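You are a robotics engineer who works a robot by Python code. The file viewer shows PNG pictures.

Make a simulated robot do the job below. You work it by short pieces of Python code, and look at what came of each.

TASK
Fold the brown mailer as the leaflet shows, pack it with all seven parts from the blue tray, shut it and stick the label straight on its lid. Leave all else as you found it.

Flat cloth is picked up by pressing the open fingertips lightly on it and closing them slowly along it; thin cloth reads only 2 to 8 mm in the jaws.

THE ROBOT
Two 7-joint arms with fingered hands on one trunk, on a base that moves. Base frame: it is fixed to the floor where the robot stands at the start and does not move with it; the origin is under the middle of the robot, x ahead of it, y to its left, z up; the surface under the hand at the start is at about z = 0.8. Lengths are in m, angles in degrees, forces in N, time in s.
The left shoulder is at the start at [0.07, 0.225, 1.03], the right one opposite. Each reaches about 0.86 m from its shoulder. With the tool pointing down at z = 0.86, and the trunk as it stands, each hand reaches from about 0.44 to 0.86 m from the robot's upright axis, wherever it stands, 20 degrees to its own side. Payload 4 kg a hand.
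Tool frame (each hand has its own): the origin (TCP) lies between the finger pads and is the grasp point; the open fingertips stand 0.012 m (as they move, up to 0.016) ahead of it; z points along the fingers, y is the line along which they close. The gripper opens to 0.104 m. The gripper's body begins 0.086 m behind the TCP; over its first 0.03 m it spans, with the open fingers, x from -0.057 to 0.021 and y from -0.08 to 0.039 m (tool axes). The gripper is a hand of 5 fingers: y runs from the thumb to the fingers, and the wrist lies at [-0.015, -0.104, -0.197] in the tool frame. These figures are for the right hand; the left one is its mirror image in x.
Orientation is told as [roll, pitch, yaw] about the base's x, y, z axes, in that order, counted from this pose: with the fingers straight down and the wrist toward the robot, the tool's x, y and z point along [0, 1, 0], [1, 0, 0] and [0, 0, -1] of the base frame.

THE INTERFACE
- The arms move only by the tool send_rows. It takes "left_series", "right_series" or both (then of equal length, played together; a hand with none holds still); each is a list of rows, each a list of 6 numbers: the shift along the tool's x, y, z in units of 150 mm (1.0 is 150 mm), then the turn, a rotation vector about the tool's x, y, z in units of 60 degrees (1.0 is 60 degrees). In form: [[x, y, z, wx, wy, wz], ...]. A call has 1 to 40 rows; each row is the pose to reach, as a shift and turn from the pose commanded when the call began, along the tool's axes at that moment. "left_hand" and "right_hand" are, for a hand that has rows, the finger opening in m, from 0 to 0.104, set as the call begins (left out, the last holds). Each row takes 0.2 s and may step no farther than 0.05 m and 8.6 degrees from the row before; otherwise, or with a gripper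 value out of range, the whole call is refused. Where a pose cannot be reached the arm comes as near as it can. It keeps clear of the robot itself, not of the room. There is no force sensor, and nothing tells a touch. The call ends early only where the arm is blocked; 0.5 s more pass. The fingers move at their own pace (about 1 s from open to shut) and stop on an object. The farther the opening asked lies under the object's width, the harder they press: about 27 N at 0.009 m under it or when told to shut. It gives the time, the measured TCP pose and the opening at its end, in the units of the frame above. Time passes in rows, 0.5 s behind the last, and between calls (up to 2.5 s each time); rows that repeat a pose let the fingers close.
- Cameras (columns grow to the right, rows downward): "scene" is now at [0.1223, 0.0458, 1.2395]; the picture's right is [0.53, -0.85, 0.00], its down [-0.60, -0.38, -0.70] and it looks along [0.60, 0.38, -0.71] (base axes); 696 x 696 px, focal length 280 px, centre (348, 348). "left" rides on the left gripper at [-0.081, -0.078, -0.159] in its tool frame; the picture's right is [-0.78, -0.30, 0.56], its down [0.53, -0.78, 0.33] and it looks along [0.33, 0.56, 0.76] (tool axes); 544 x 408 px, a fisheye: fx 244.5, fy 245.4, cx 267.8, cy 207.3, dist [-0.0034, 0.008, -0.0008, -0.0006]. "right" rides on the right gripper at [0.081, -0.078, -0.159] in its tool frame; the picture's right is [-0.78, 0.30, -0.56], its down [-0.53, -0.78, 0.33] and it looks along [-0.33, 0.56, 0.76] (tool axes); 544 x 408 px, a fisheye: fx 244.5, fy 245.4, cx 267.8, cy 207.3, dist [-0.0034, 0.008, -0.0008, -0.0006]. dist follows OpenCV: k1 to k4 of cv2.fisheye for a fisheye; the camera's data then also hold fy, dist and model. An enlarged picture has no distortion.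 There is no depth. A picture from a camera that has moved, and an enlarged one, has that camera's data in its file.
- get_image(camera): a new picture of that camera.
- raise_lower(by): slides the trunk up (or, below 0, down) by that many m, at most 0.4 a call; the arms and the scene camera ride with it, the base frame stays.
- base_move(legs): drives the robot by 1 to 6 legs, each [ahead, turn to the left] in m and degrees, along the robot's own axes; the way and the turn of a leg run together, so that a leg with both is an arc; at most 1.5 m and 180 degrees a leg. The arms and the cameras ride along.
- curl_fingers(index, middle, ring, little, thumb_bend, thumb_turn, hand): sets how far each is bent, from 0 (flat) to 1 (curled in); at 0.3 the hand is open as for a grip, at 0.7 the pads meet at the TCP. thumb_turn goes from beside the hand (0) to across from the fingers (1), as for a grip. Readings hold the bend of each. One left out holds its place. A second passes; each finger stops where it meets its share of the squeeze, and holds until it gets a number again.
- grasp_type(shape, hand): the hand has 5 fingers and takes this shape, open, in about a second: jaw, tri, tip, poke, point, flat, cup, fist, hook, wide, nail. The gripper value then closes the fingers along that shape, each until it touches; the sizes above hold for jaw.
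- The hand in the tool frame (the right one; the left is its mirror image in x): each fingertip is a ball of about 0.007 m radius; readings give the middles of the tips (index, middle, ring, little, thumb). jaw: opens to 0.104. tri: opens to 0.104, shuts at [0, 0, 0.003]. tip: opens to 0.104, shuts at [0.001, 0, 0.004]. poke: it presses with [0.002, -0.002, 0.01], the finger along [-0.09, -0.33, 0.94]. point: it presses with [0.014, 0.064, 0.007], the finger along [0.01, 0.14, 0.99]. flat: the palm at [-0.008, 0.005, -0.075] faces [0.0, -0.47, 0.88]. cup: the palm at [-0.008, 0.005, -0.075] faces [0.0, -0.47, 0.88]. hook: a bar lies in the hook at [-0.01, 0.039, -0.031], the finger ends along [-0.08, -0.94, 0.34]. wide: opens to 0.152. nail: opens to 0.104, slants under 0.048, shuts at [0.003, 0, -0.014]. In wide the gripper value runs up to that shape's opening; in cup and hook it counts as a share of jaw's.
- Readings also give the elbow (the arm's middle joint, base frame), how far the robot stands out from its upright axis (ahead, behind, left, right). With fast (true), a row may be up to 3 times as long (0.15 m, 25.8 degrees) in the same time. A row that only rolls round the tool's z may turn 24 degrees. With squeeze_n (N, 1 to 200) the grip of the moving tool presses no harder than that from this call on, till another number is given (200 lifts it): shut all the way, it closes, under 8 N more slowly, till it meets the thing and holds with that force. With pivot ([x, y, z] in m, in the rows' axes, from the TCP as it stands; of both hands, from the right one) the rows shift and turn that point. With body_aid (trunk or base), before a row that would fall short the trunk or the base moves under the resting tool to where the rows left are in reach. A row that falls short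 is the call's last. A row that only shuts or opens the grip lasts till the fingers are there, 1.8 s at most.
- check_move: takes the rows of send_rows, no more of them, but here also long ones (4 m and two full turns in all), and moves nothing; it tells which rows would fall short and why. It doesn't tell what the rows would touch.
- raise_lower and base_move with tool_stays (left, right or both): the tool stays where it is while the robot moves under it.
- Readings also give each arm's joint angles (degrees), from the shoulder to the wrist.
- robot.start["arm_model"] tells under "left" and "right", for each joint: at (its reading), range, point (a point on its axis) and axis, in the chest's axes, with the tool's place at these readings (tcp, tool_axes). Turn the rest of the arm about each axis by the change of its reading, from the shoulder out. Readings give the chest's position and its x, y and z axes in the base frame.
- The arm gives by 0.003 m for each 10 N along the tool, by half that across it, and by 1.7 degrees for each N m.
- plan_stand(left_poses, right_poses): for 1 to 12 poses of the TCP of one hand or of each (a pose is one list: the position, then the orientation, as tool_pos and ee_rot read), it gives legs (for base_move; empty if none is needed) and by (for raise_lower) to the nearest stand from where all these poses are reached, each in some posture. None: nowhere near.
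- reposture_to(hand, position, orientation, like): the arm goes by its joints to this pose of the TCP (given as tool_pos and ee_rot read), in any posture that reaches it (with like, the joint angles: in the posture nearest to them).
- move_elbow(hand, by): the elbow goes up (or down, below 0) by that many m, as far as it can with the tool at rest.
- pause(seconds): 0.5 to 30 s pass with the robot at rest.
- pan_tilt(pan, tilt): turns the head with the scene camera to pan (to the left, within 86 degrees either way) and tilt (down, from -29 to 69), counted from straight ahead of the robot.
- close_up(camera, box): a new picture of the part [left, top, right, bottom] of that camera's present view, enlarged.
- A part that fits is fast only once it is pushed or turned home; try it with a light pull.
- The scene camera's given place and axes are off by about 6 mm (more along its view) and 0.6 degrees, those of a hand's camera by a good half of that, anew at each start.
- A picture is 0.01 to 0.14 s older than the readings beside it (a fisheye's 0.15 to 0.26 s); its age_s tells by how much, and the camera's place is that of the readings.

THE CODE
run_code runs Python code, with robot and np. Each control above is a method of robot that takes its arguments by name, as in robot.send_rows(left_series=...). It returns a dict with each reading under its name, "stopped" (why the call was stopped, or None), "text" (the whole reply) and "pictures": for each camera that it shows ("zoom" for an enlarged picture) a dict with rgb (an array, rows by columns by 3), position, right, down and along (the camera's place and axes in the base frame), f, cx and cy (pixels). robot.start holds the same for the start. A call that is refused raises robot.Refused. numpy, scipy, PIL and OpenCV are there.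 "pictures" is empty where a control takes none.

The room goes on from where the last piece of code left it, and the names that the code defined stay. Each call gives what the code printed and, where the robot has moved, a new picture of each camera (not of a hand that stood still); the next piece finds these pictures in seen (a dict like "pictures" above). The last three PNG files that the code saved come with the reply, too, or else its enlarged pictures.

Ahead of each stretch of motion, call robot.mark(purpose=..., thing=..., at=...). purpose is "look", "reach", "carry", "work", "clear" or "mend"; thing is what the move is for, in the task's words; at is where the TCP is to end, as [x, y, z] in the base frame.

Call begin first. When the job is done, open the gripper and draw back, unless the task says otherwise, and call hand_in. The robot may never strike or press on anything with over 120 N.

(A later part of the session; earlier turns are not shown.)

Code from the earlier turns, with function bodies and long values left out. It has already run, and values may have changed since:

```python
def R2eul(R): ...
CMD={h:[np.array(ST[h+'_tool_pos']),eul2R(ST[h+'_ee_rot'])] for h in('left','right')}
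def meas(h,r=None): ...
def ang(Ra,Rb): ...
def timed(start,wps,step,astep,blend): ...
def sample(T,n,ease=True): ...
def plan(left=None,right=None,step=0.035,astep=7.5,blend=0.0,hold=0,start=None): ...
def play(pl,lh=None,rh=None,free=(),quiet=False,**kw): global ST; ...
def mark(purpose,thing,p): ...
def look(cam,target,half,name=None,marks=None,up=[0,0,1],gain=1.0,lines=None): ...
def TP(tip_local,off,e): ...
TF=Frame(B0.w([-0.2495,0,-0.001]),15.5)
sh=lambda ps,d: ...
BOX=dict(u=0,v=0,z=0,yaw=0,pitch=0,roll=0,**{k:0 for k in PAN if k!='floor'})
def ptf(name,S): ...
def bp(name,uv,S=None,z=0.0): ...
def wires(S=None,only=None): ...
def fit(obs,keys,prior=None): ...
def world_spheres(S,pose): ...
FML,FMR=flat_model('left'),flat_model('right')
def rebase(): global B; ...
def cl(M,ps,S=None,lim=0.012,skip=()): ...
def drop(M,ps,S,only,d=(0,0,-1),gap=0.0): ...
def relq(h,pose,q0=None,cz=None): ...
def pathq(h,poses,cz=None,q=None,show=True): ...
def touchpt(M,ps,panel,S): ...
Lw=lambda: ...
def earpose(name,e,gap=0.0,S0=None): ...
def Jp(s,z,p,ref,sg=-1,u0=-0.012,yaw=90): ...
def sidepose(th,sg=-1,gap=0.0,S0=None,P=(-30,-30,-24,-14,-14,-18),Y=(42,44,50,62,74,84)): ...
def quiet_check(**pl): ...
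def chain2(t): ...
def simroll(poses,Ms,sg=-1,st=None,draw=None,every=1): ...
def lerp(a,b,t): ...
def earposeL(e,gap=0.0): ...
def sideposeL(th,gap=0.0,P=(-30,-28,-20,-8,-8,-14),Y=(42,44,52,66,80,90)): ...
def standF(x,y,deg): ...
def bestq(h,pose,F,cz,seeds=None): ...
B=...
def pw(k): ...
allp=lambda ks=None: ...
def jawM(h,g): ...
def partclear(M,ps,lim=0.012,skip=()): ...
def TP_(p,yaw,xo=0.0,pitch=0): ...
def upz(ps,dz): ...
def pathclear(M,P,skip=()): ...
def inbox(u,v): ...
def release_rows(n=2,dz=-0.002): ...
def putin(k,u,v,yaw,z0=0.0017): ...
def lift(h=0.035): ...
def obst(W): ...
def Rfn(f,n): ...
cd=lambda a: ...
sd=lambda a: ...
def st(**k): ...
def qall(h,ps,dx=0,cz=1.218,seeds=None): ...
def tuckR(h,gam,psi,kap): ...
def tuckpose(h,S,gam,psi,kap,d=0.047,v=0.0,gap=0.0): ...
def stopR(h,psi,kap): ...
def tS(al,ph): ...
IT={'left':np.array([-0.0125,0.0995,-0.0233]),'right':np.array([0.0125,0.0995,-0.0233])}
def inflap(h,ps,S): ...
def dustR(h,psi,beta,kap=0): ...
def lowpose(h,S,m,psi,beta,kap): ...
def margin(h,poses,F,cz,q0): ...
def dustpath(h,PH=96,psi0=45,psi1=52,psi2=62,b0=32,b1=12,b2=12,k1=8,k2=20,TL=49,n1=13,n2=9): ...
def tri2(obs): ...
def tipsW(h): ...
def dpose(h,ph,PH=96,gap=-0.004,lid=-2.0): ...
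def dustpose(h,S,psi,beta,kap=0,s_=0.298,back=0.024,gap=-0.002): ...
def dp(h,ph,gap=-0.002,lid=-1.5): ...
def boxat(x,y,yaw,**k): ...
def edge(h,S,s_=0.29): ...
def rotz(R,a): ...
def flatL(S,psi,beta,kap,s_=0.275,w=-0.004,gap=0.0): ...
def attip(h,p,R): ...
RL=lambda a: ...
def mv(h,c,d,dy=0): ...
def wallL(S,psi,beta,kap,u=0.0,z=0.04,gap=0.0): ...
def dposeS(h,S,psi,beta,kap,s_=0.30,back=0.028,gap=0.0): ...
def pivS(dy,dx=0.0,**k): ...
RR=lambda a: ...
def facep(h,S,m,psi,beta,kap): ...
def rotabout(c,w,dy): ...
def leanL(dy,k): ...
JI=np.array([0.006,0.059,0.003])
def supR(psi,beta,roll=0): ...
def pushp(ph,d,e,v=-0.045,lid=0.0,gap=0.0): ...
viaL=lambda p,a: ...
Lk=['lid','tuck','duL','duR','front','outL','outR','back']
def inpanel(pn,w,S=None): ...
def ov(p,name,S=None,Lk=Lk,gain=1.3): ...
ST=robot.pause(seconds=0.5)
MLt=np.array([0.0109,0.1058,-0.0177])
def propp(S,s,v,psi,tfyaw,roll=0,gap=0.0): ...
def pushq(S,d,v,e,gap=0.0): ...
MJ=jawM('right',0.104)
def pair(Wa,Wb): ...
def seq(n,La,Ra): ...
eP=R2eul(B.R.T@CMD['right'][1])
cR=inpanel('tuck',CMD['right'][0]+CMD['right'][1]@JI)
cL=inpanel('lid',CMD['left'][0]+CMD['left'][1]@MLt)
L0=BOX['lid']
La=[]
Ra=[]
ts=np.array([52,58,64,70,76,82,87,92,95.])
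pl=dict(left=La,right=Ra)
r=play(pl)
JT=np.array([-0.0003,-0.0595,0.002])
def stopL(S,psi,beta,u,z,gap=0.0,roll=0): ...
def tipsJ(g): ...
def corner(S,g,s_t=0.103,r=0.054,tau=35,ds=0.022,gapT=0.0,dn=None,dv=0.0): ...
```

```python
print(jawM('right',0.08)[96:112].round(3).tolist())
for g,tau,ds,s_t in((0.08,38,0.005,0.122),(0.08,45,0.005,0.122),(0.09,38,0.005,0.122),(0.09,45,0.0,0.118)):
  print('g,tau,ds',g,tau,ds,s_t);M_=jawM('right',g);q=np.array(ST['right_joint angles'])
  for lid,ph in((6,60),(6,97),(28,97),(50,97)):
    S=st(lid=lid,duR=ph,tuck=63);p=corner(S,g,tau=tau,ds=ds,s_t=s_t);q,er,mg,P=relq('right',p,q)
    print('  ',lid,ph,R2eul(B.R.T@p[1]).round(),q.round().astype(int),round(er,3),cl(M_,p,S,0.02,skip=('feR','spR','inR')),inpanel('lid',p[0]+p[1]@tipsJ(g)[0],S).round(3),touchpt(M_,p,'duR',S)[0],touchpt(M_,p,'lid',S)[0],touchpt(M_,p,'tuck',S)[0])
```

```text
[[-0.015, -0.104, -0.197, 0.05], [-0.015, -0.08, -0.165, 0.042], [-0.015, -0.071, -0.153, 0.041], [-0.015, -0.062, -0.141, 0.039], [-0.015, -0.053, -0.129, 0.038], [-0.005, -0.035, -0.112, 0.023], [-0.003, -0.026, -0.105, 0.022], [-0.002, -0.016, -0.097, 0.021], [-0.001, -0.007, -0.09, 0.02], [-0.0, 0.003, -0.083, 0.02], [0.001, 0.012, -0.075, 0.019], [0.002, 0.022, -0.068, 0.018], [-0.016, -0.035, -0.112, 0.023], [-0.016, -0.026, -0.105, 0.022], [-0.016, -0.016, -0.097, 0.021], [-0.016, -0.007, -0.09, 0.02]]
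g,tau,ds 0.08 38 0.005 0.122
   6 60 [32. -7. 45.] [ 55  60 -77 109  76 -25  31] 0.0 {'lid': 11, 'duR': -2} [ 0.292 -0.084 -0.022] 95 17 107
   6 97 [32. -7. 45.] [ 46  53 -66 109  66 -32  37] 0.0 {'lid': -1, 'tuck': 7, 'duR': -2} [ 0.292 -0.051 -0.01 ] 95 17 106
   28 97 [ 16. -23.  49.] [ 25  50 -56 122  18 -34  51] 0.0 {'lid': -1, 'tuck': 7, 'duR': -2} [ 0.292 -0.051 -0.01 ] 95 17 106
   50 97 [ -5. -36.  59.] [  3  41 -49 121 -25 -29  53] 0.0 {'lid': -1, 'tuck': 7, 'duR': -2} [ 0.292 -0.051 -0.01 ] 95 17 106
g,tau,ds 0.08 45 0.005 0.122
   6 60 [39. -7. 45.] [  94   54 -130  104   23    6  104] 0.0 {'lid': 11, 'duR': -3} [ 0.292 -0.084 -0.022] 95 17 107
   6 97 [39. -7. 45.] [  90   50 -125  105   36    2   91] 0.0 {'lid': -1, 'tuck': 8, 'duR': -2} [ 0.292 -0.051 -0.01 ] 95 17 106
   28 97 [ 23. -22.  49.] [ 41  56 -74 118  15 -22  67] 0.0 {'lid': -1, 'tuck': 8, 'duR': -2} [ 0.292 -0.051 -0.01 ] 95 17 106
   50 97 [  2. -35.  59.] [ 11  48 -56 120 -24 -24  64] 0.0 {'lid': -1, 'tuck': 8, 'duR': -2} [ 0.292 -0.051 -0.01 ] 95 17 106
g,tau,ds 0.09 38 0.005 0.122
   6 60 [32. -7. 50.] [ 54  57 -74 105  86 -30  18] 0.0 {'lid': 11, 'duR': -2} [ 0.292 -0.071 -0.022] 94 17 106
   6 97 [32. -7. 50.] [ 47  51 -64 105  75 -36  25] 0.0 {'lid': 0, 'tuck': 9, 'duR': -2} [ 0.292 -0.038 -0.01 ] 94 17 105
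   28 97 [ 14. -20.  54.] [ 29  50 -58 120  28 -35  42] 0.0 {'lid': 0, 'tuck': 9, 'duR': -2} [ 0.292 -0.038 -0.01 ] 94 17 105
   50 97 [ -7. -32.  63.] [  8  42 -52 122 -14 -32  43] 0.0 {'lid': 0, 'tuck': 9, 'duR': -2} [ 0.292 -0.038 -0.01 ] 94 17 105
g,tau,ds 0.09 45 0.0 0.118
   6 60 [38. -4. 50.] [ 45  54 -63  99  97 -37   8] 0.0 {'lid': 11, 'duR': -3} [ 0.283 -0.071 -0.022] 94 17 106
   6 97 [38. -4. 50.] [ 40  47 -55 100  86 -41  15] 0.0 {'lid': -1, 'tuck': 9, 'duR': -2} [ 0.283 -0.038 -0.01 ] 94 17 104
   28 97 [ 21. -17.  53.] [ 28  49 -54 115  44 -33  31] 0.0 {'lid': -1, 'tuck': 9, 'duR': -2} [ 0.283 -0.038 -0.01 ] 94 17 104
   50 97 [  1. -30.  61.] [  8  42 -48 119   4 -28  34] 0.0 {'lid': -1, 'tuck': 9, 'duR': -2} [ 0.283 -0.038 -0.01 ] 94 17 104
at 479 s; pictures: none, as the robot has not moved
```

```python
gC=0.09;kw=dict(tau=36,ds=0.005,s_t=0.122);MC=jawM('right',gC)
Sr=st(lid=6,tuck=63,duR=60)
Rc=corner(Sr,gC,gapT=0.010,**kw)
Rb=sh((Rc[0]-0.05*Rc[1][:,2],Rc[1]),[0,0,0.045])
Ra_=sh(lerp(CMD['right'],(CMD['right'][0],Rc[1]),0.1),[0.005,-0.005,0.07])
Lc=stopL(Sr,22,45,-0.015,0.06,gap=0.012)
fd=B.R.T@CMD['left'][1]@np.array([0,0.883,0.469])
La_=sh(CMD['left'],-0.025*fd+[0,0,-0.003])
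Rm=lerp(CMD['left'],Lc,0.3)[1]
Lb=TP([-0.06,0.04,0.175],MLt,Rm)
Lb2=TP([-0.05,0.165,0.125],MLt,lerp(CMD['left'],Lc,0.8)[1])
pl=plan(left=[La_,Lb,Lb2,Lc],right=[Ra_,Rb,Rc],step=0.028,astep=6.5,blend=0.03)
n=len(pl['left']);print(n)
pl['left']=[tuple(CMD['left'])]*2+pl['left'];pl['right']=pl['right']+[pl['right'][-1]]*2
pr=plan(right=[Ra_,Rb,Rc],step=0.028*(n-2)/(n+0.0)/1.0,astep=5,blend=0.03)
pl['right']=sample(timed(CMD['right'],[Ra_,Rb,Rc],0.028,6.5,0.03),n+2)
for i,(a,b) in enumerate(zip(pl['left'],pl['right'])):
    print(i,cl(FML,a,Sr,0.012),cl(MC,b,Sr,0.012),cl(MC,b,st(lid=2,tuck=58,duR=60),0.006),pair(world_spheres(FML,a),world_spheres(MC,b)),B.l(b[0]+b[1]@JI).round(3))
o=pathq('left',pl['left'][::2]);o=pathq('right',pl['right'][::2])
print(quiet_check(**pl))
```

```text
15
0 {} {'tuck': -8} {'tuck': -3} (np.float64(0.029), 7, 54) [-0.019  0.025  0.236]
1 {} {'tuck': -4} {'tuck': 1} (np.float64(0.049), 5, 54) [-0.017  0.025  0.259]
2 {} {'tuck': 6} {} (np.float64(0.071), 23, 36) [-0.014  0.023  0.281]
3 {} {} {} (np.float64(0.082), 19, 36) [-0.004  0.016  0.293]
4 {} {} {'tuck': 2} (np.float64(0.091), 19, 17) [0.009 0.005 0.295]
5 {} {} {} (np.float64(0.108), 19, 17) [ 0.023 -0.007  0.294]
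6 {} {} {} (np.float64(0.134), 19, 17) [ 0.037 -0.019  0.294]
7 {} {} {} (np.float64(0.164), 19, 17) [ 0.05  -0.032  0.294]
8 {} {} {} (np.float64(0.193), 19, 17) [ 0.064 -0.044  0.294]
9 {} {} {} (np.float64(0.224), 19, 17) [ 0.077 -0.058  0.295]
10 {} {} {} (np.float64(0.257), 19, 17) [ 0.09  -0.071  0.295]
11 {} {} {} (np.float64(0.288), 19, 17) [ 0.101 -0.083  0.294]
12 {} {} {} (np.float64(0.307), 19, 17) [ 0.106 -0.089  0.282]
13 {} {} {} (np.float64(0.305), 19, 17) [ 0.104 -0.086  0.26 ]
14 {} {} {} (np.float64(0.293), 0, 17) [ 0.1   -0.081  0.238]
15 {'outL': 12} {'duR': 12} {} (np.float64(0.283), 0, 17) [ 0.097 -0.077  0.219]
16 {} {'duR': 8} {'duR': 4} (np.float64(0.277), 0, 17) [ 0.095 -0.074  0.208]
[ 21  38 -72 103 -75 -33 112] er 0.000 mg 40 elbow [-0.46  0.25  0.26]
[ 18  39 -71 103 -78 -33 114] er 0.000 mg 40 elbow [-0.47  0.24  0.26]
[ 16  47 -71 109 -77 -28 113] er 0.000 mg 34 elbow [-0.51  0.27  0.29]
[ 15  57 -69 114 -73 -21 111] er 0.000 mg 29 elbow [-0.53  0.3   0.33]
[ 16  63 -64 113 -70  -6 113] er 0.000 mg 31 elbow [-0.54  0.32  0.36]
[ 17  65 -57 107 -67  10 112] er 0.000 mg 37 elbow [-0.54  0.32  0.37]
[ 24  65 -57  98 -66  26 110] er 0.000 mg 45 elbow [-0.53  0.33  0.38]
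[ 34  56 -61  84 -71  38 110] er 0.000 mg 59 elbow [-0.48  0.32  0.35]
[ 39  49 -64  73 -73  44 108] er 0.000 mg 64 elbow [-0.43  0.31  0.34]
[ 87  11 -94 106  65 -93 110] er 0.000 mg 22 elbow [ 0.01 -0.3   0.5 ]
[ 93  15 -93 110  70 -91 108] er 0.000 mg 24 elbow [ 0.02 -0.31  0.53]
[ 93  26 -93 117  66 -82 100] er 0.000 mg 27 elbow [ 0.02 -0.38  0.53]
[ 89  39 -91 121  62 -70  88] er 0.000 mg 22 elbow [ 0.02 -0.45  0.51]
[ 84  51 -89 121  63 -56  71] er 0.000 mg 22 elbow [-0.01 -0.52  0.49]
[ 79  60 -87 116  76 -41  47] er 0.000 mg 27 elbow [-0.03 -0.57  0.48]
[ 72  64 -84 109  95 -33  19] er 0.000 mg 34 elbow [-0.05 -0.58  0.47]
[ 66  61 -85 108  90 -28  19] er 0.000 mg 36 elbow [-0.05 -0.57  0.45]
[ 62  59 -84 106  86 -26  19] er 0.000 mg 38 elbow [-0.05 -0.57  0.43]
every row is in reach
at 481 s; pictures: scene, left
```

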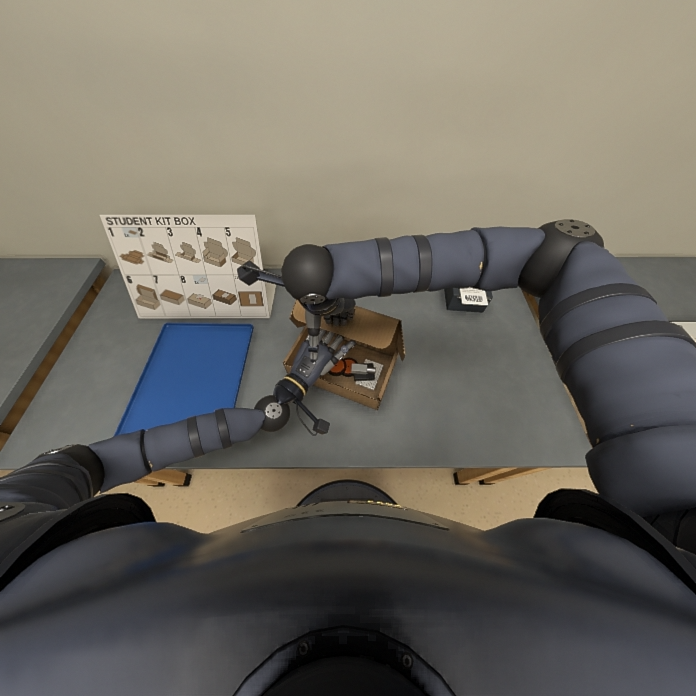

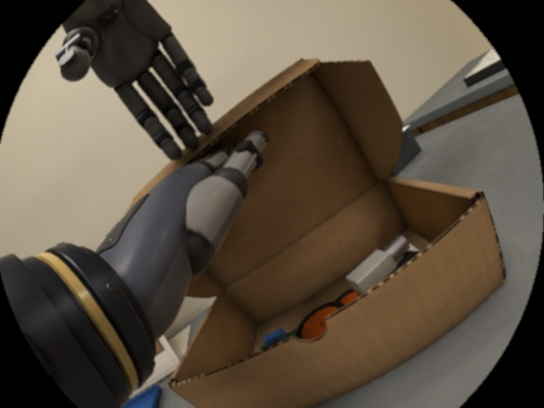

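```python
pl['right']=sample(timed(CMD['right'],[upz(Ra_,0.012),upz(Rb,0.004),Rc],0.028,6.5,0.03),n+2)
mark('reach','right dust flap and lid',Rc[0])
r=play(pl,rh=gC)
pS=look('scene',B.w([0.0,-0.0,0.12]),0.21,'a.png',gain=1.3,lines=wires(Sr,Lk))
pL=look('left',B.w([0.0,0.06,0.12]),0.18,'b.png',gain=1.4,lines=wires(Sr,Lk))
pR=look('right',B.w([0.04,-0.10,0.16]),0.15,'c.png',gain=1.4,lines=wires(Sr,Lk))
```

```text
left at [-0.0741  0.2307  0.0284] err mm [0.3 0.5 1.9] deg 0.2 gap 0.0 q [ 34  48 -55  75 -79  47 111] chest 1.309
right at [ 0.0633 -0.1229  0.2027] err mm [1.  0.5 1.6] deg 0.3 gap 0.0901 q [ 63  59 -84 106  87 -27  20] chest 1.309
at 486 s; pictures: scene, right, left, a.png, b.png, c.png
```

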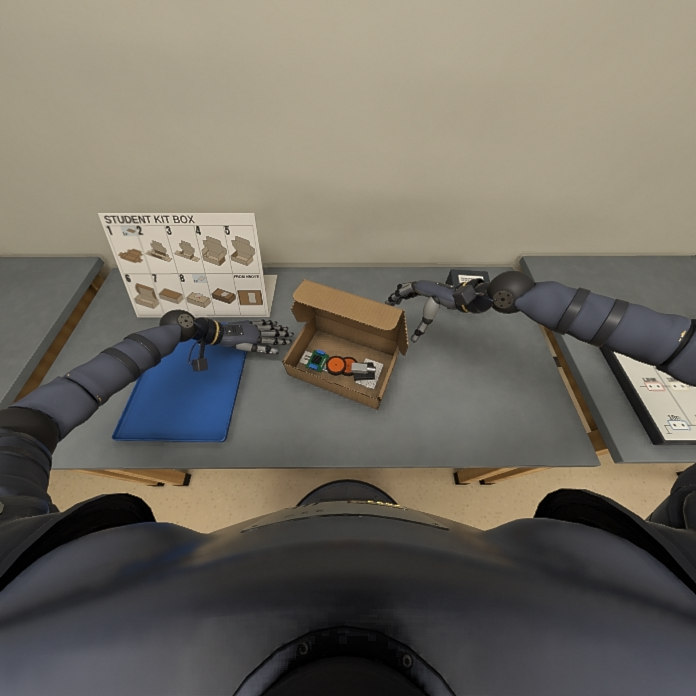

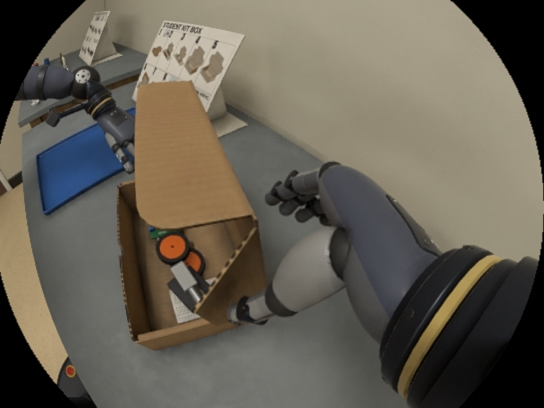

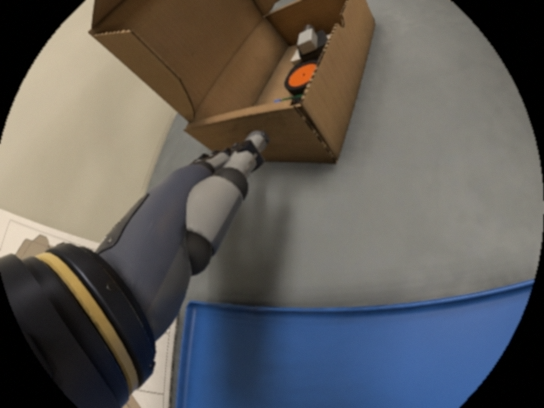

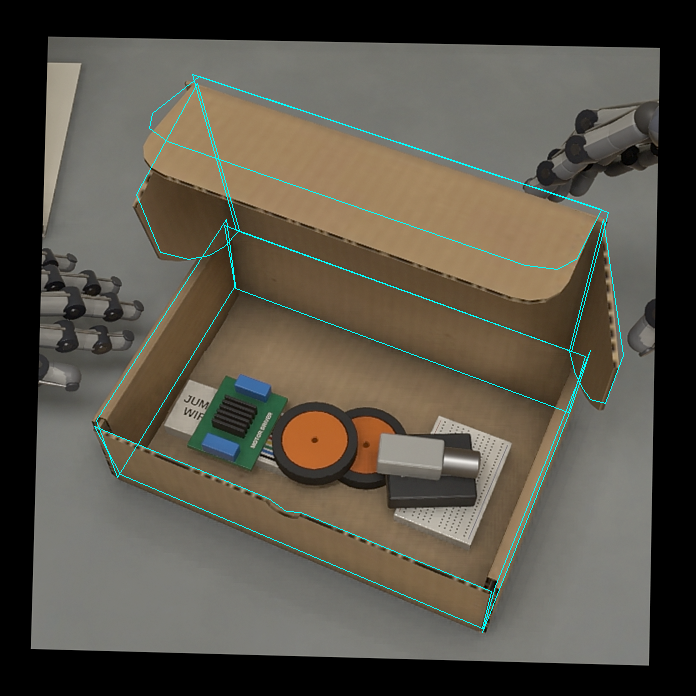

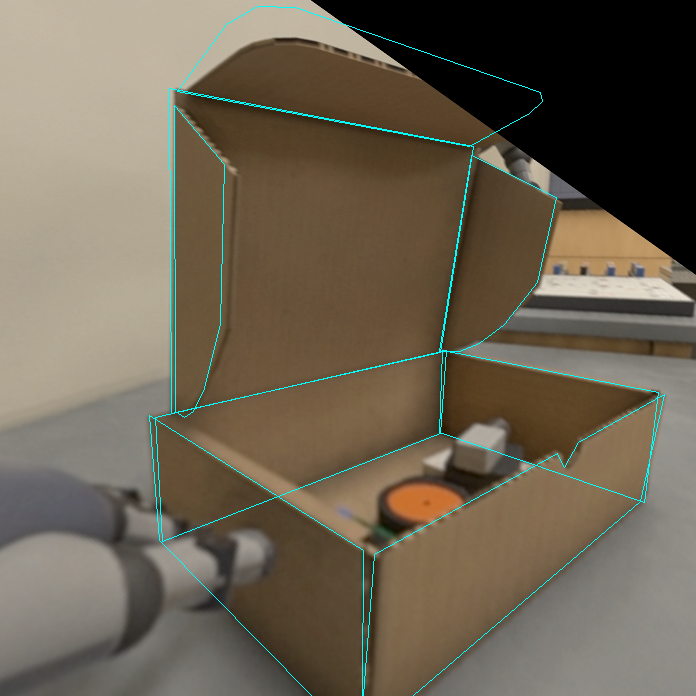

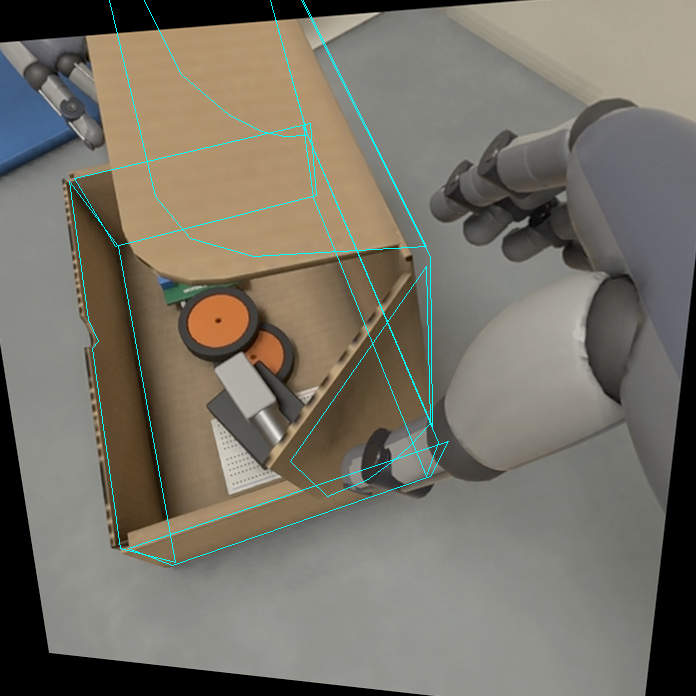

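```python
BOX.update(tuck=75,lid=7.5)
obs=[(pS,489,590,'front',(-0.1645,-0.131)),(pS,485,632,'front',(-0.0865,-0.131)),(pS,602,410,'duR',(0.238,-0.1885)),(pS,619,366,'duR',(0.303,-0.1885)),(pS,604,221,'lid',(0.334,-0.1215)),(pS,186,84,'lid',(0.334,0.1215)),
(pS,135,205,'duL',(0.303,0.1885)),(pS,157,259,'duL',(0.238,0.1885)),(pS,95,423,'front',(-0.1645,0.131)),(pS,157,173,'tuck',(0.405,0.097)),(pS,528,302,'tuck',(0.405,-0.097)),
(pL,175,90,'lid',(0.334,0.1215)),(pL,236,172,'duL',(0.303,0.1885)),(pL,229,330,'duL',(0.238,0.1885)),(pL,561,203,'duR',(0.303,-0.1885)),(pL,296,39,'tuck',(0.405,0.097)),(pL,151,416,'outL',(0.088,0.211)),(pL,663,396,'front',(-0.1645,-0.131)),(pL,375,555,'front',(-0.1645,0.131)),
(pR,412,256,'lid',(0.334,-0.1215)),(pR,268,467,'duR',(0.303,-0.1885)),(pR,112,546,'front',(-0.1645,-0.131)),(pR,66,181,'front',(-0.1645,0.131)),(pR,134,256,'tuck',(0.405,-0.097))]
fit(obs,['u','v','yaw','lid','tuck','duL','duR','front'])
ov(pS,'a.png');ov(pL,'b.png');ov(pR,'c.png')
print(np.round([inpanel('lid',t) for t in tipsW('right')],4),inpanel('duR',tipsW('right')[4]),ST['right_fingertips'])
print(np.round([inpanel('outL',t) for t in tipsW('left')],4))
```

```text
{'u': -0.0013, 'v': 0.0003, 'yaw': -0.0, 'lid': 7.8, 'tuck': 73.4, 'duL': 83.2, 'duR': 60.9, 'front': 86.3} res mm [1.5 2.8 0.3 0.8 0.4 1.1 0.3 1.8 2.5 2.7 6.5 0.9 0.7 0.7 2.1 5.4 1.  1.7 0.1 2.2 1.6 3.5 1.8 3.2]
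[[ 0.2912 -0.0785 -0.0332]
 [ 0.2816 -0.0877 -0.0432]
 [ 0.2742 -0.0978 -0.0566]
 [ 0.2787 -0.1123 -0.0722]
 [ 0.2888 -0.1626  0.0309]] [ 0.2888 -0.1684 -0.0226] [[0.0059, 0.0522, 0.0046], [-0.0108, 0.0517, 0.004], [-0.0286, 0.0527, -0.0003], [-0.0427, 0.0518, -0.0168], [-0.0002, -0.0534, 0.0031]]
[[-0.0163  0.1922 -0.0255]
 [ 0.0088  0.1918 -0.0335]
 [ 0.0178  0.1967 -0.055 ]
 [ 0.0175  0.2054 -0.0869]
 [-0.0647  0.2144 -0.0322]]
at 486 s; pictures: a.png, b.png, c.png
```

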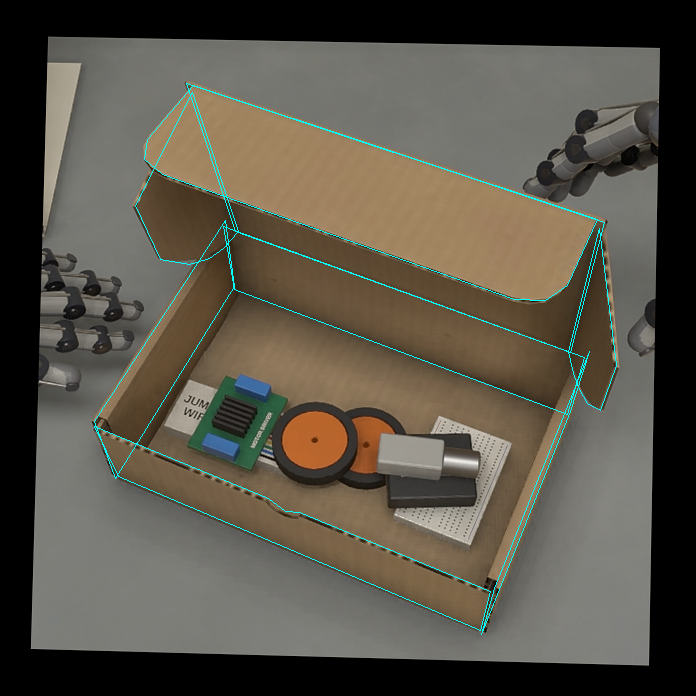

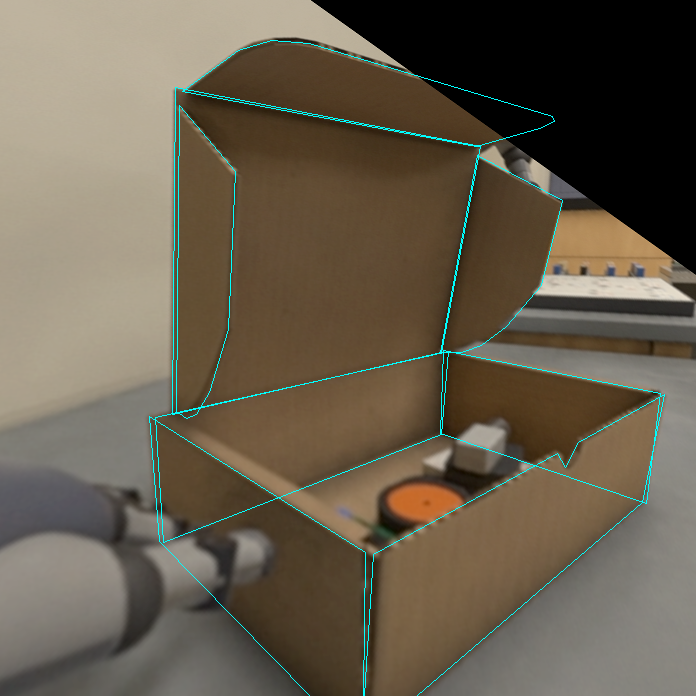

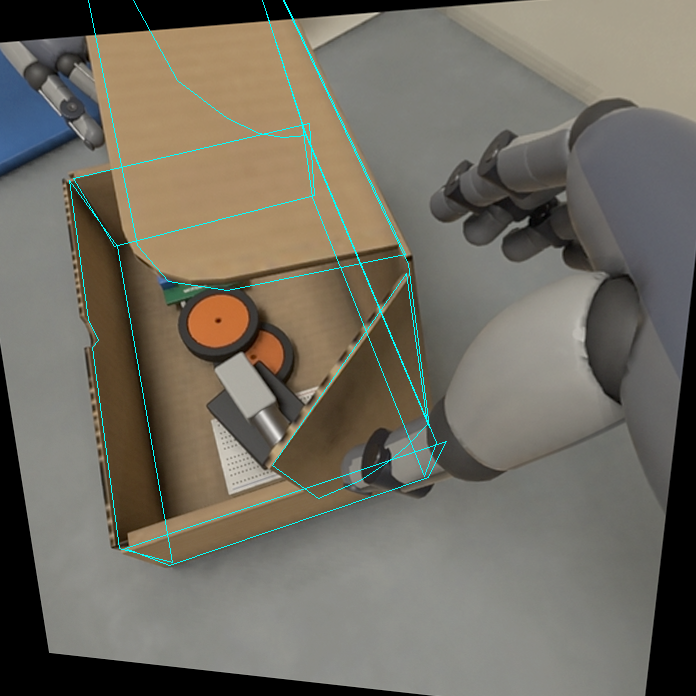

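```python
rebase();BY=B.deg-TF.deg
L0=BOX['lid'];La=[];Ra=[]
Lt=sh(CMD['left'],[0,-0.0175,0])
Rt=corner(st(duR=62),gC,gapT=0.001,**kw)
for f in(0.45,0.85): La.append(lerp(CMD['left'],Lt,f));Ra.append(lerp(CMD['right'],Rt,f))
for ph in(65,73,82,91,98): La.append(Lt);Ra.append(corner(st(duR=ph),gC,**kw))
for th in(2,6,10,14,17): La.append(Lt);Ra.append(corner(st(duR=101,lid=L0+th),gC,**kw))
pl=dict(left=La,right=Ra)
mark('work','right dust flap and lid',Ra[-1][0])
r=play(pl)
print(r['right_fingertips'],r['left_fingertips'][:2])
Sx=st(lid=L0+16,duR=96)
pR=look('right',B.w([0.02,-0.10,0.13]),0.15,'c.png',gain=1.4,lines=wires(Sx,Lk))
pS=look('scene',B.w([0.0,-0.0,0.12]),0.21,'a.png',gain=1.3,lines=wires(Sx,Lk))
pL=look('left',B.w([0.0,0.06,0.11]),0.15,'b.png',gain=1.4,lines=wires(Sx,Lk))
```

```text
left at [-0.074   0.2148  0.0272] err mm [-0.8  2.4  0.7] deg 0.5 gap 0.0962 q [ 34  48 -56  78 -81  45 114] chest 1.309
right at [ 0.0079 -0.0805  0.1824] err mm [-1.  -2.2  2.2] deg 0.2 gap 0.0892 q [ 46  53 -75 120  24 -34  57] chest 1.309
[[0.0059, 0.0522, 0.0046], [-0.0108, 0.0517, 0.004], [-0.0286, 0.0527, -0.0003], [-0.0427, 0.0518, -0.0168], [-0.0002, -0.0534, 0.0031]] [[-0.0121, 0.0989, -0.0296], [0.0117, 0.1061, -0.0188]]
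at 489 s; pictures: scene, right, left, c.png, a.png, b.png
```

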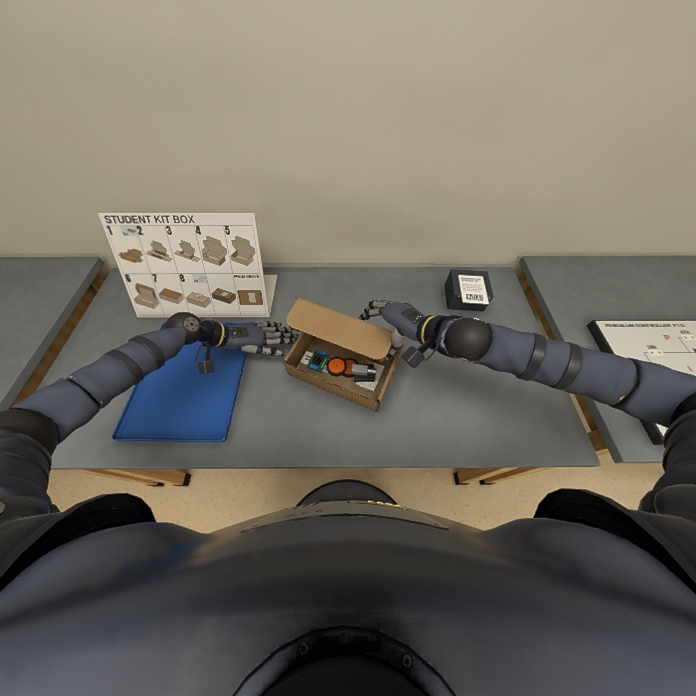

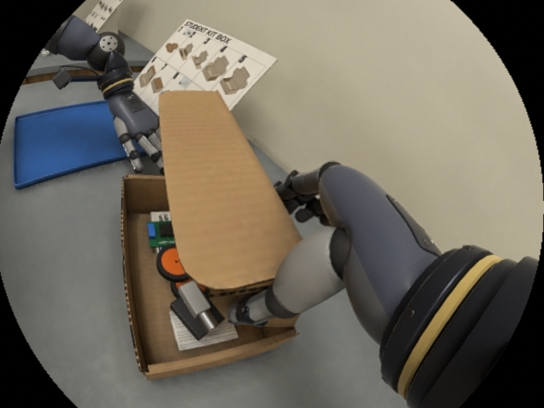

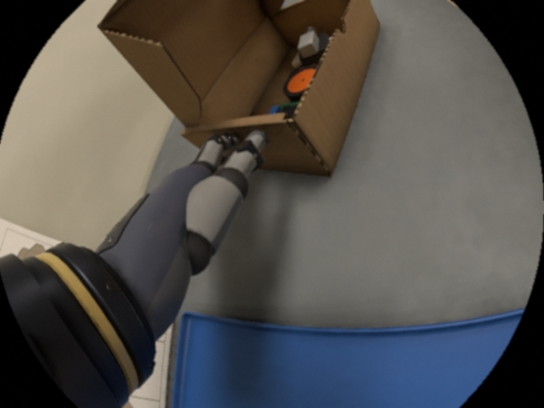

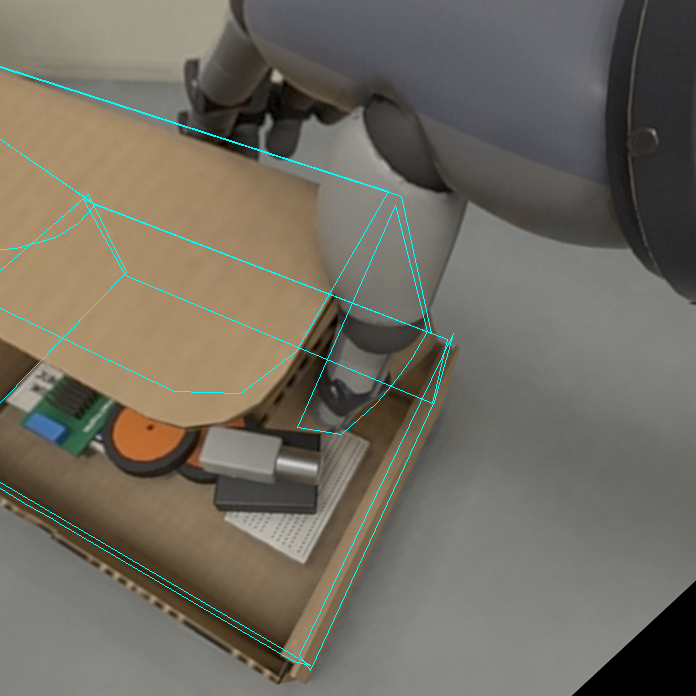

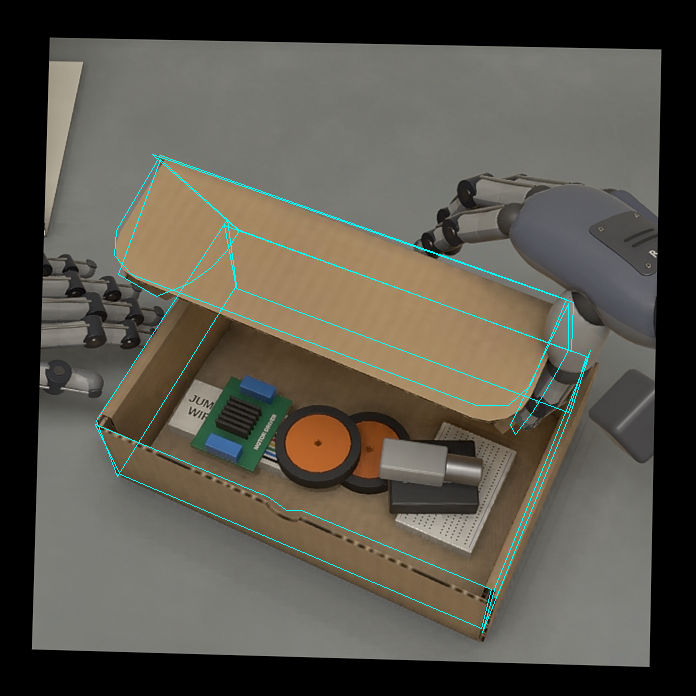

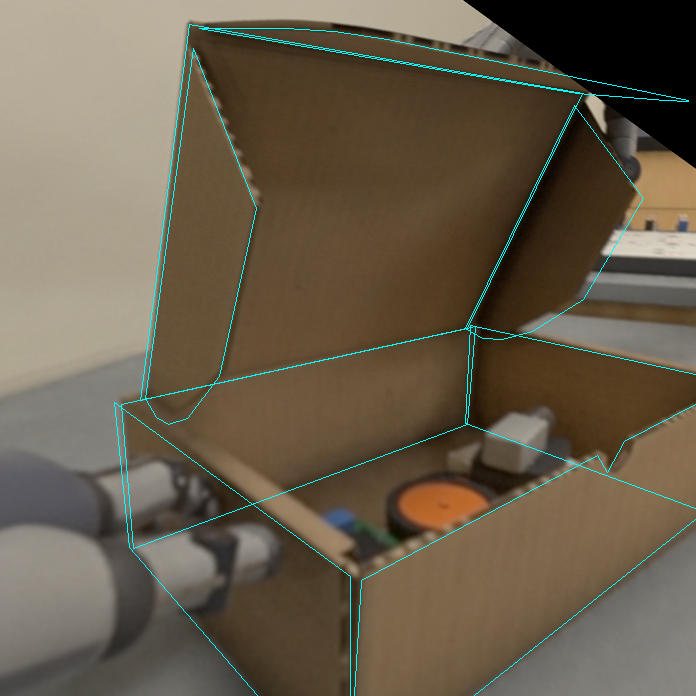

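```python
BOX.update(lid=25,duR=100)
obs=[(pS,488,600,'front',(-0.1645,-0.131)),(pS,484,641,'front',(-0.0865,-0.131)),(pS,156,155,'lid',(0.334,0.1215)),(pS,598,364,'outR',(0.088,-0.211)),
(pS,100,420,'front',(-0.1645,0.131)),(pS,126,273,'tuck',(0.405,0.097)),(pS,483,419,'tuck',(0.405,-0.097)),(pS,287,518,'front',(-0.154,0)),
(pL,189,22,'lid',(0.334,0.1215)),(pL,260,205,'duL',(0.303,0.1885)),(pL,640,190,'duR',(0.303,-0.1885)),(pL,118,400,'outL',(0.088,0.211)),(pL,358,574,'front',(-0.1645,0.131)),(pL,600,96,'lid',(0.334,-0.1215)),
(pR,278,678,'front',(-0.1645,-0.131)),(pR,459,347,'outR',(0.088,-0.211)),(pR,135,412,'tuck',(0.405,-0.097)),(pR,252,410,'duR',(0.303,-0.1885))]
fit(obs,['u','v','yaw','lid','tuck','duL','duR','front'])
print(np.round([inpanel('lid',t) for t in tipsW('right')],4),inpanel('duR',tipsW('right')[4]))
print(np.round([inpanel('outL',t) for t in tipsW('left')],4))
print(cl(MC,meas('right'),BOX,0.02))
ov(pS,'a.png');ov(pL,'b.png');ov(pR,'c.png')
```

```text
{'u': -0.004, 'v': -0.0031, 'yaw': -1.7, 'lid': 23.9, 'tuck': 68.7, 'duL': 82.8, 'duR': 111.1, 'front': 87.7} res mm [0.2 4.  1.3 1.4 2.2 2.3 4.9 2.5 3.6 1.2 3.  3.5 0.6 2.1 3.1 0.4 2.4 1.5]
[[ 0.2914 -0.0318 -0.0128]
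 [ 0.282  -0.0406 -0.0235]
 [ 0.275  -0.0503 -0.0374]
 [ 0.28   -0.0645 -0.0531]
 [ 0.2846 -0.1173  0.0492]] [ 0.2846 -0.1676 -0.0162]
[[-0.0148  0.2006 -0.0099]
 [ 0.0075  0.1906 -0.0218]
 [ 0.0157  0.1954 -0.0436]
 [ 0.0143  0.2041 -0.0755]
 [-0.0659  0.2133 -0.018 ]]
{'lid': 2, 'tuck': 10, 'duR': 6}
at 489 s; pictures: a.png, b.png, c.png
```

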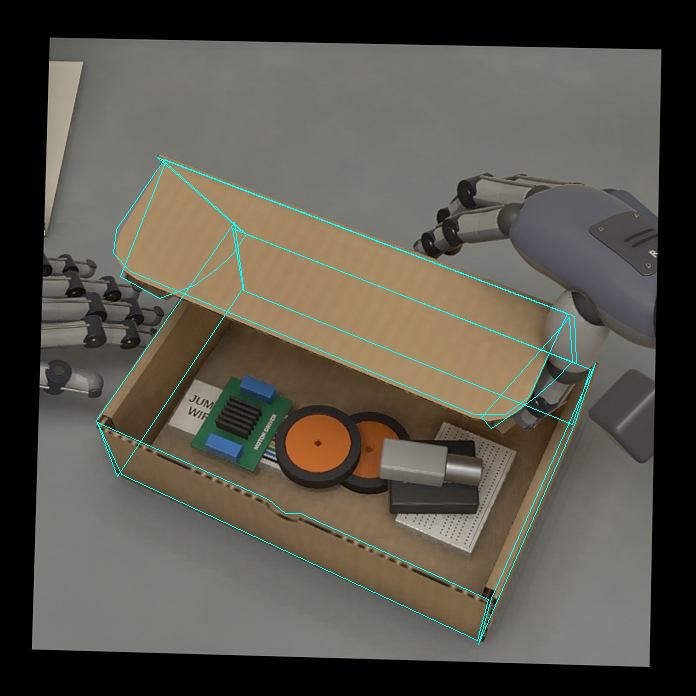

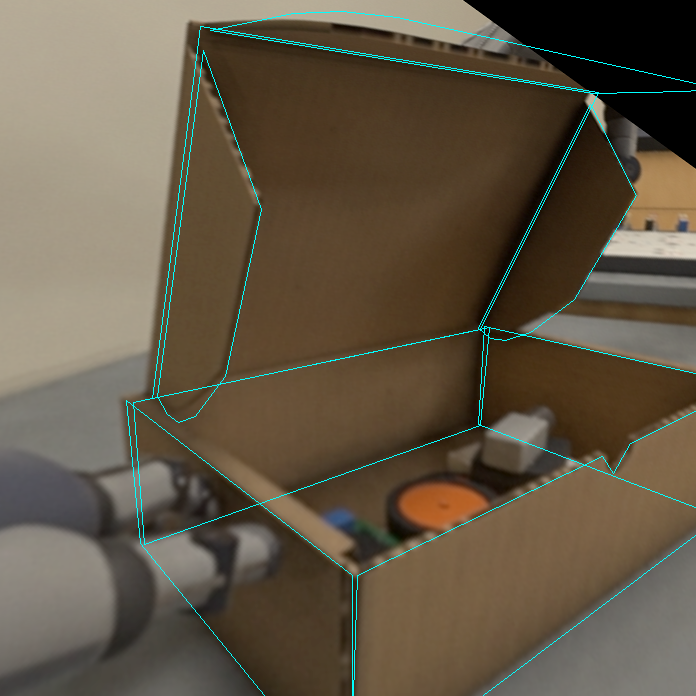

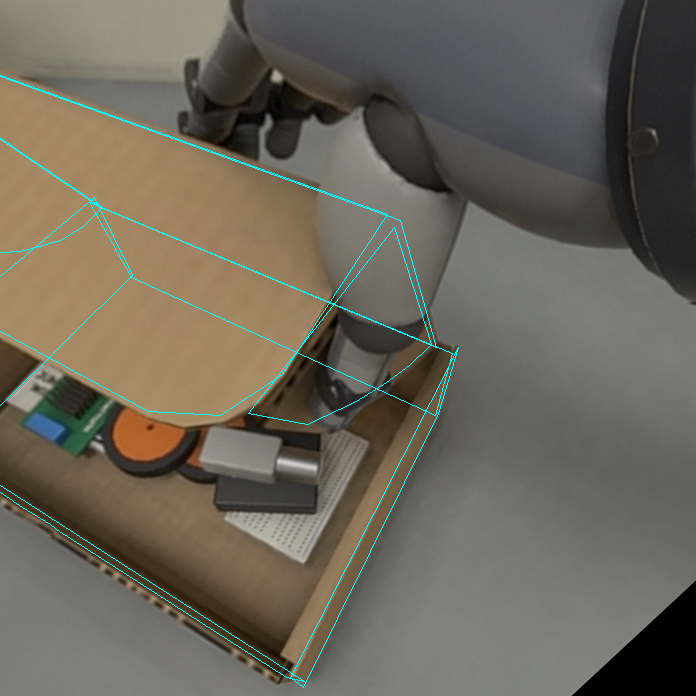

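```python
rebase();BY=B.deg-TF.deg;BOX.update(tuck=72)
c0=corner(st(duR=101,lid=24.5),gC,**kw);print((B.l(CMD['right'][0])-B.l(c0[0])).round(4),ang(c0[1],CMD['right'][1]))
Ra=[];La=[]
for i,(th,ph) in enumerate(((27,102),(31,99),(36,97),(41,96),(46,96),(50,96),(53,96),(54.5,96))):
    Ra.append(corner(st(duR=ph,lid=th),gC,**kw));La.append(tuple(CMD['left']))
for p,th in zip(Ra[-2:],(53,54.5)): print(cl(MC,p,st(duR=96,lid=th),0.015))
mark('work','lid with its dust flaps',Ra[-1][0])
r=play(dict(right=Ra))
print(r['right_fingertips'],r['left_fingertips'][:2])
Sx=st(lid=54,duR=96,duL=86)
pR=look('right',B.w([-0.02,-0.10,0.10]),0.15,'c.png',gain=1.4,lines=wires(Sx,Lk))
pS=look('scene',B.w([0.0,-0.0,0.1]),0.21,'a.png',gain=1.3,lines=wires(Sx,Lk))
pL=look('left',B.w([-0.02,0.08,0.09]),0.13,'b.png',gain=1.4,lines=wires(Sx,Lk))
```

```text
[ 0.0058  0.0036 -0.0003] 1.7468914940731661
{'lid': 0, 'tuck': 8, 'duR': -2, 'spR': 15, 'inR': 15}
{'lid': 0, 'tuck': 8, 'duR': -2, 'outR': 14, 'spR': 12, 'inR': 12}
right at [-0.0317 -0.0827  0.1328] err mm [0.5 0.5 2.9] deg 0.2 gap 0.09 q [ 17  45 -69 123 -38 -42  65] chest 1.311
[[0.0064, 0.0532, 0.0043], [-0.0104, 0.0487, 0.0038], [-0.0263, 0.046, 0.0001], [-0.0423, 0.0443, -0.013], [-0.0009, -0.0508, 0.0043]] [[-0.0128, 0.0957, -0.0224], [0.0117, 0.1061, -0.0188]]
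at 491 s; pictures: scene, right, left, c.png, a.png, b.png
```

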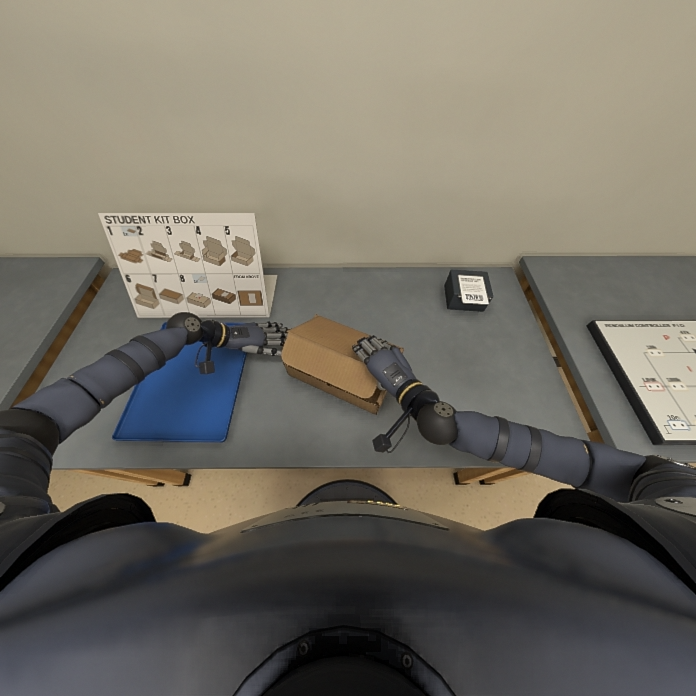

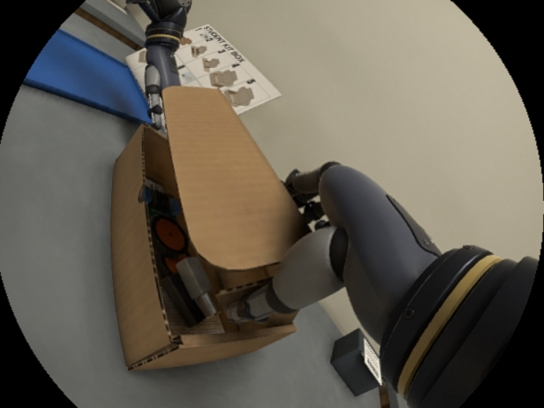

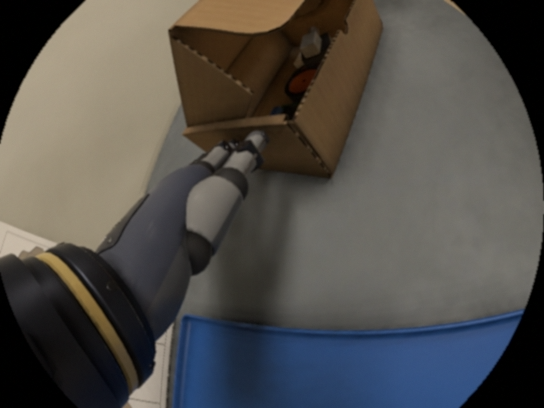

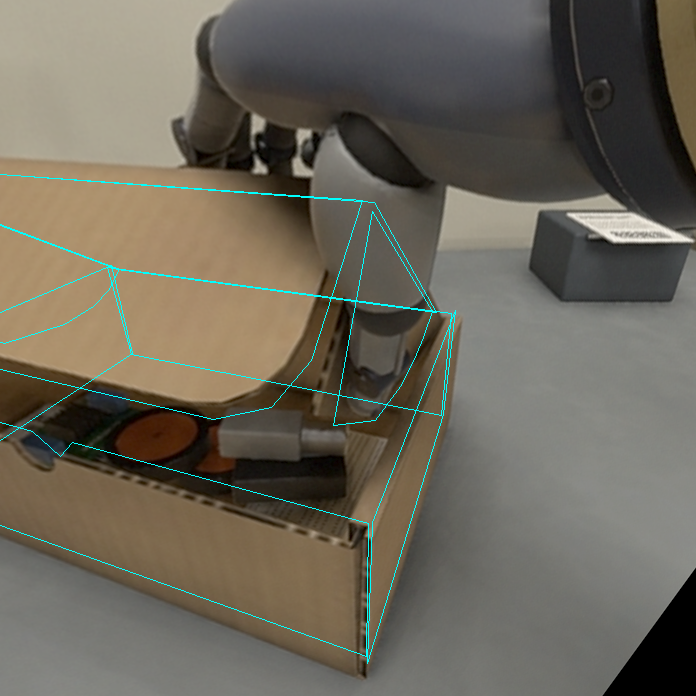

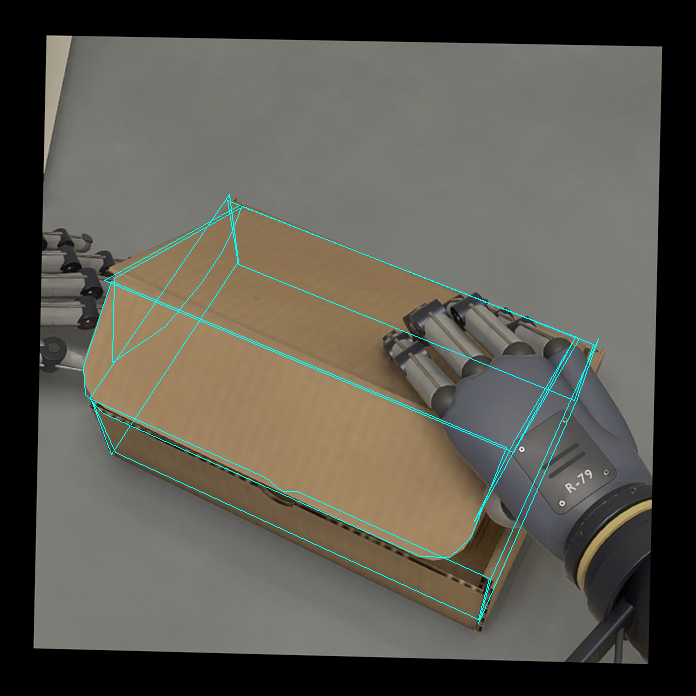

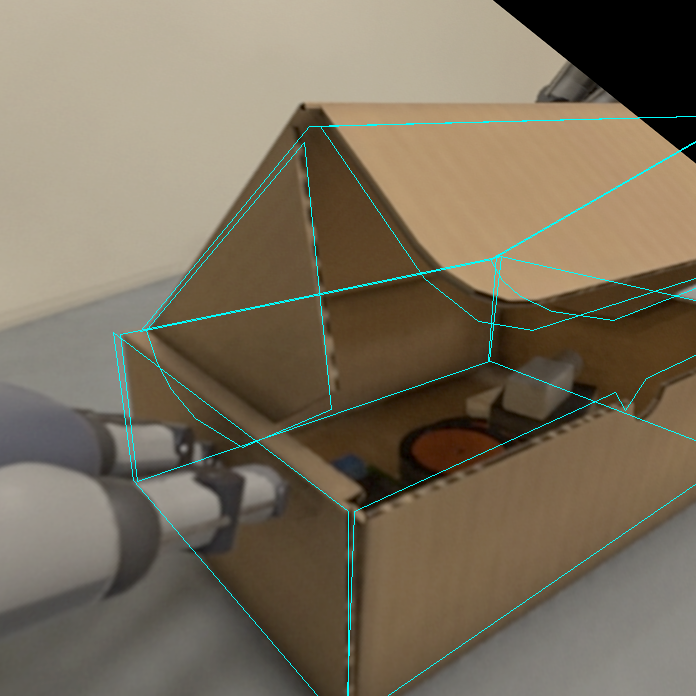

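```python
BOX.update(lid=51,duR=102,duL=87)
obs=[(pS,484,588,'front',(-0.1645,-0.131)),(pS,480,630,'front',(-0.0865,-0.131)),(pS,108,268,'lid',(0.334,0.1215)),(pS,606,350,'outR',(0.088,-0.211)),(pS,232,197,'outL',(0.088,0.211)),(pS,111,455,'front',(-0.0865,0.131)),
(pS,425,557,'tuck',(0.405,-0.097)),(pS,280,502,'front',(-0.154,0)),
(pL,303,104,'lid',(0.334,0.1215)),(pL,338,392,'duL',(0.303,0.1885)),(pL,119,331,'outL',(0.088,0.211)),(pL,364,517,'front',(-0.1645,0.131)),(pL,512,301,'tuck',(0.405,0.097)),
(pR,358,541,'front',(-0.1645,-0.131)),(pR,360,677,'front',(-0.0865,-0.131)),(pR,463,322,'outR',(0.088,-0.211)),(pR,197,402,'tuck',(0.405,-0.097)),(pR,313,417,'duR',(0.303,-0.1885))]
fit(obs,['u','v','yaw','lid','tuck','duL','duR','front'])
print(np.round([inpanel('lid',t) for t in tipsW('right')],4),inpanel('duR',tipsW('right')[4]))
print(np.round([inpanel('outL',t) for t in tipsW('left')],4))
rebase();BY=B.deg-TF.deg;print(TF.l(B.w([0,0,0])),BY)
ov(pS,'a.png');ov(pL,'b.png');ov(pR,'c.png')
```

```text
{'u': -0.0039, 'v': -0.0024, 'yaw': -1.3, 'lid': 51.5, 'tuck': 75.5, 'duL': 87.1, 'duR': 100.8, 'front': 87.0} res mm [1.7 3.5 1.1 2.7 1.6 2.4 2.8 1.7 1.3 1.6 1.8 1.  2.9 1.1 0.8 3.5 2.3 1.3]
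[[ 0.2894 -0.0353 -0.0096]
 [ 0.28   -0.0474 -0.018 ]
 [ 0.2739 -0.0589 -0.0281]
 [ 0.2755 -0.0736 -0.0427]
 [ 0.278  -0.1184  0.0524]] [ 0.278  -0.1725 -0.0092]
[[-0.016   0.1939 -0.0106]
 [ 0.0083  0.1914 -0.0217]
 [ 0.0162  0.1962 -0.0436]
 [ 0.0142  0.2049 -0.0755]
 [-0.065   0.2139 -0.0167]]
[0.2573 0.0123 0.001 ] -26.185817779374652
at 491 s; pictures: a.png, b.png, c.png
```

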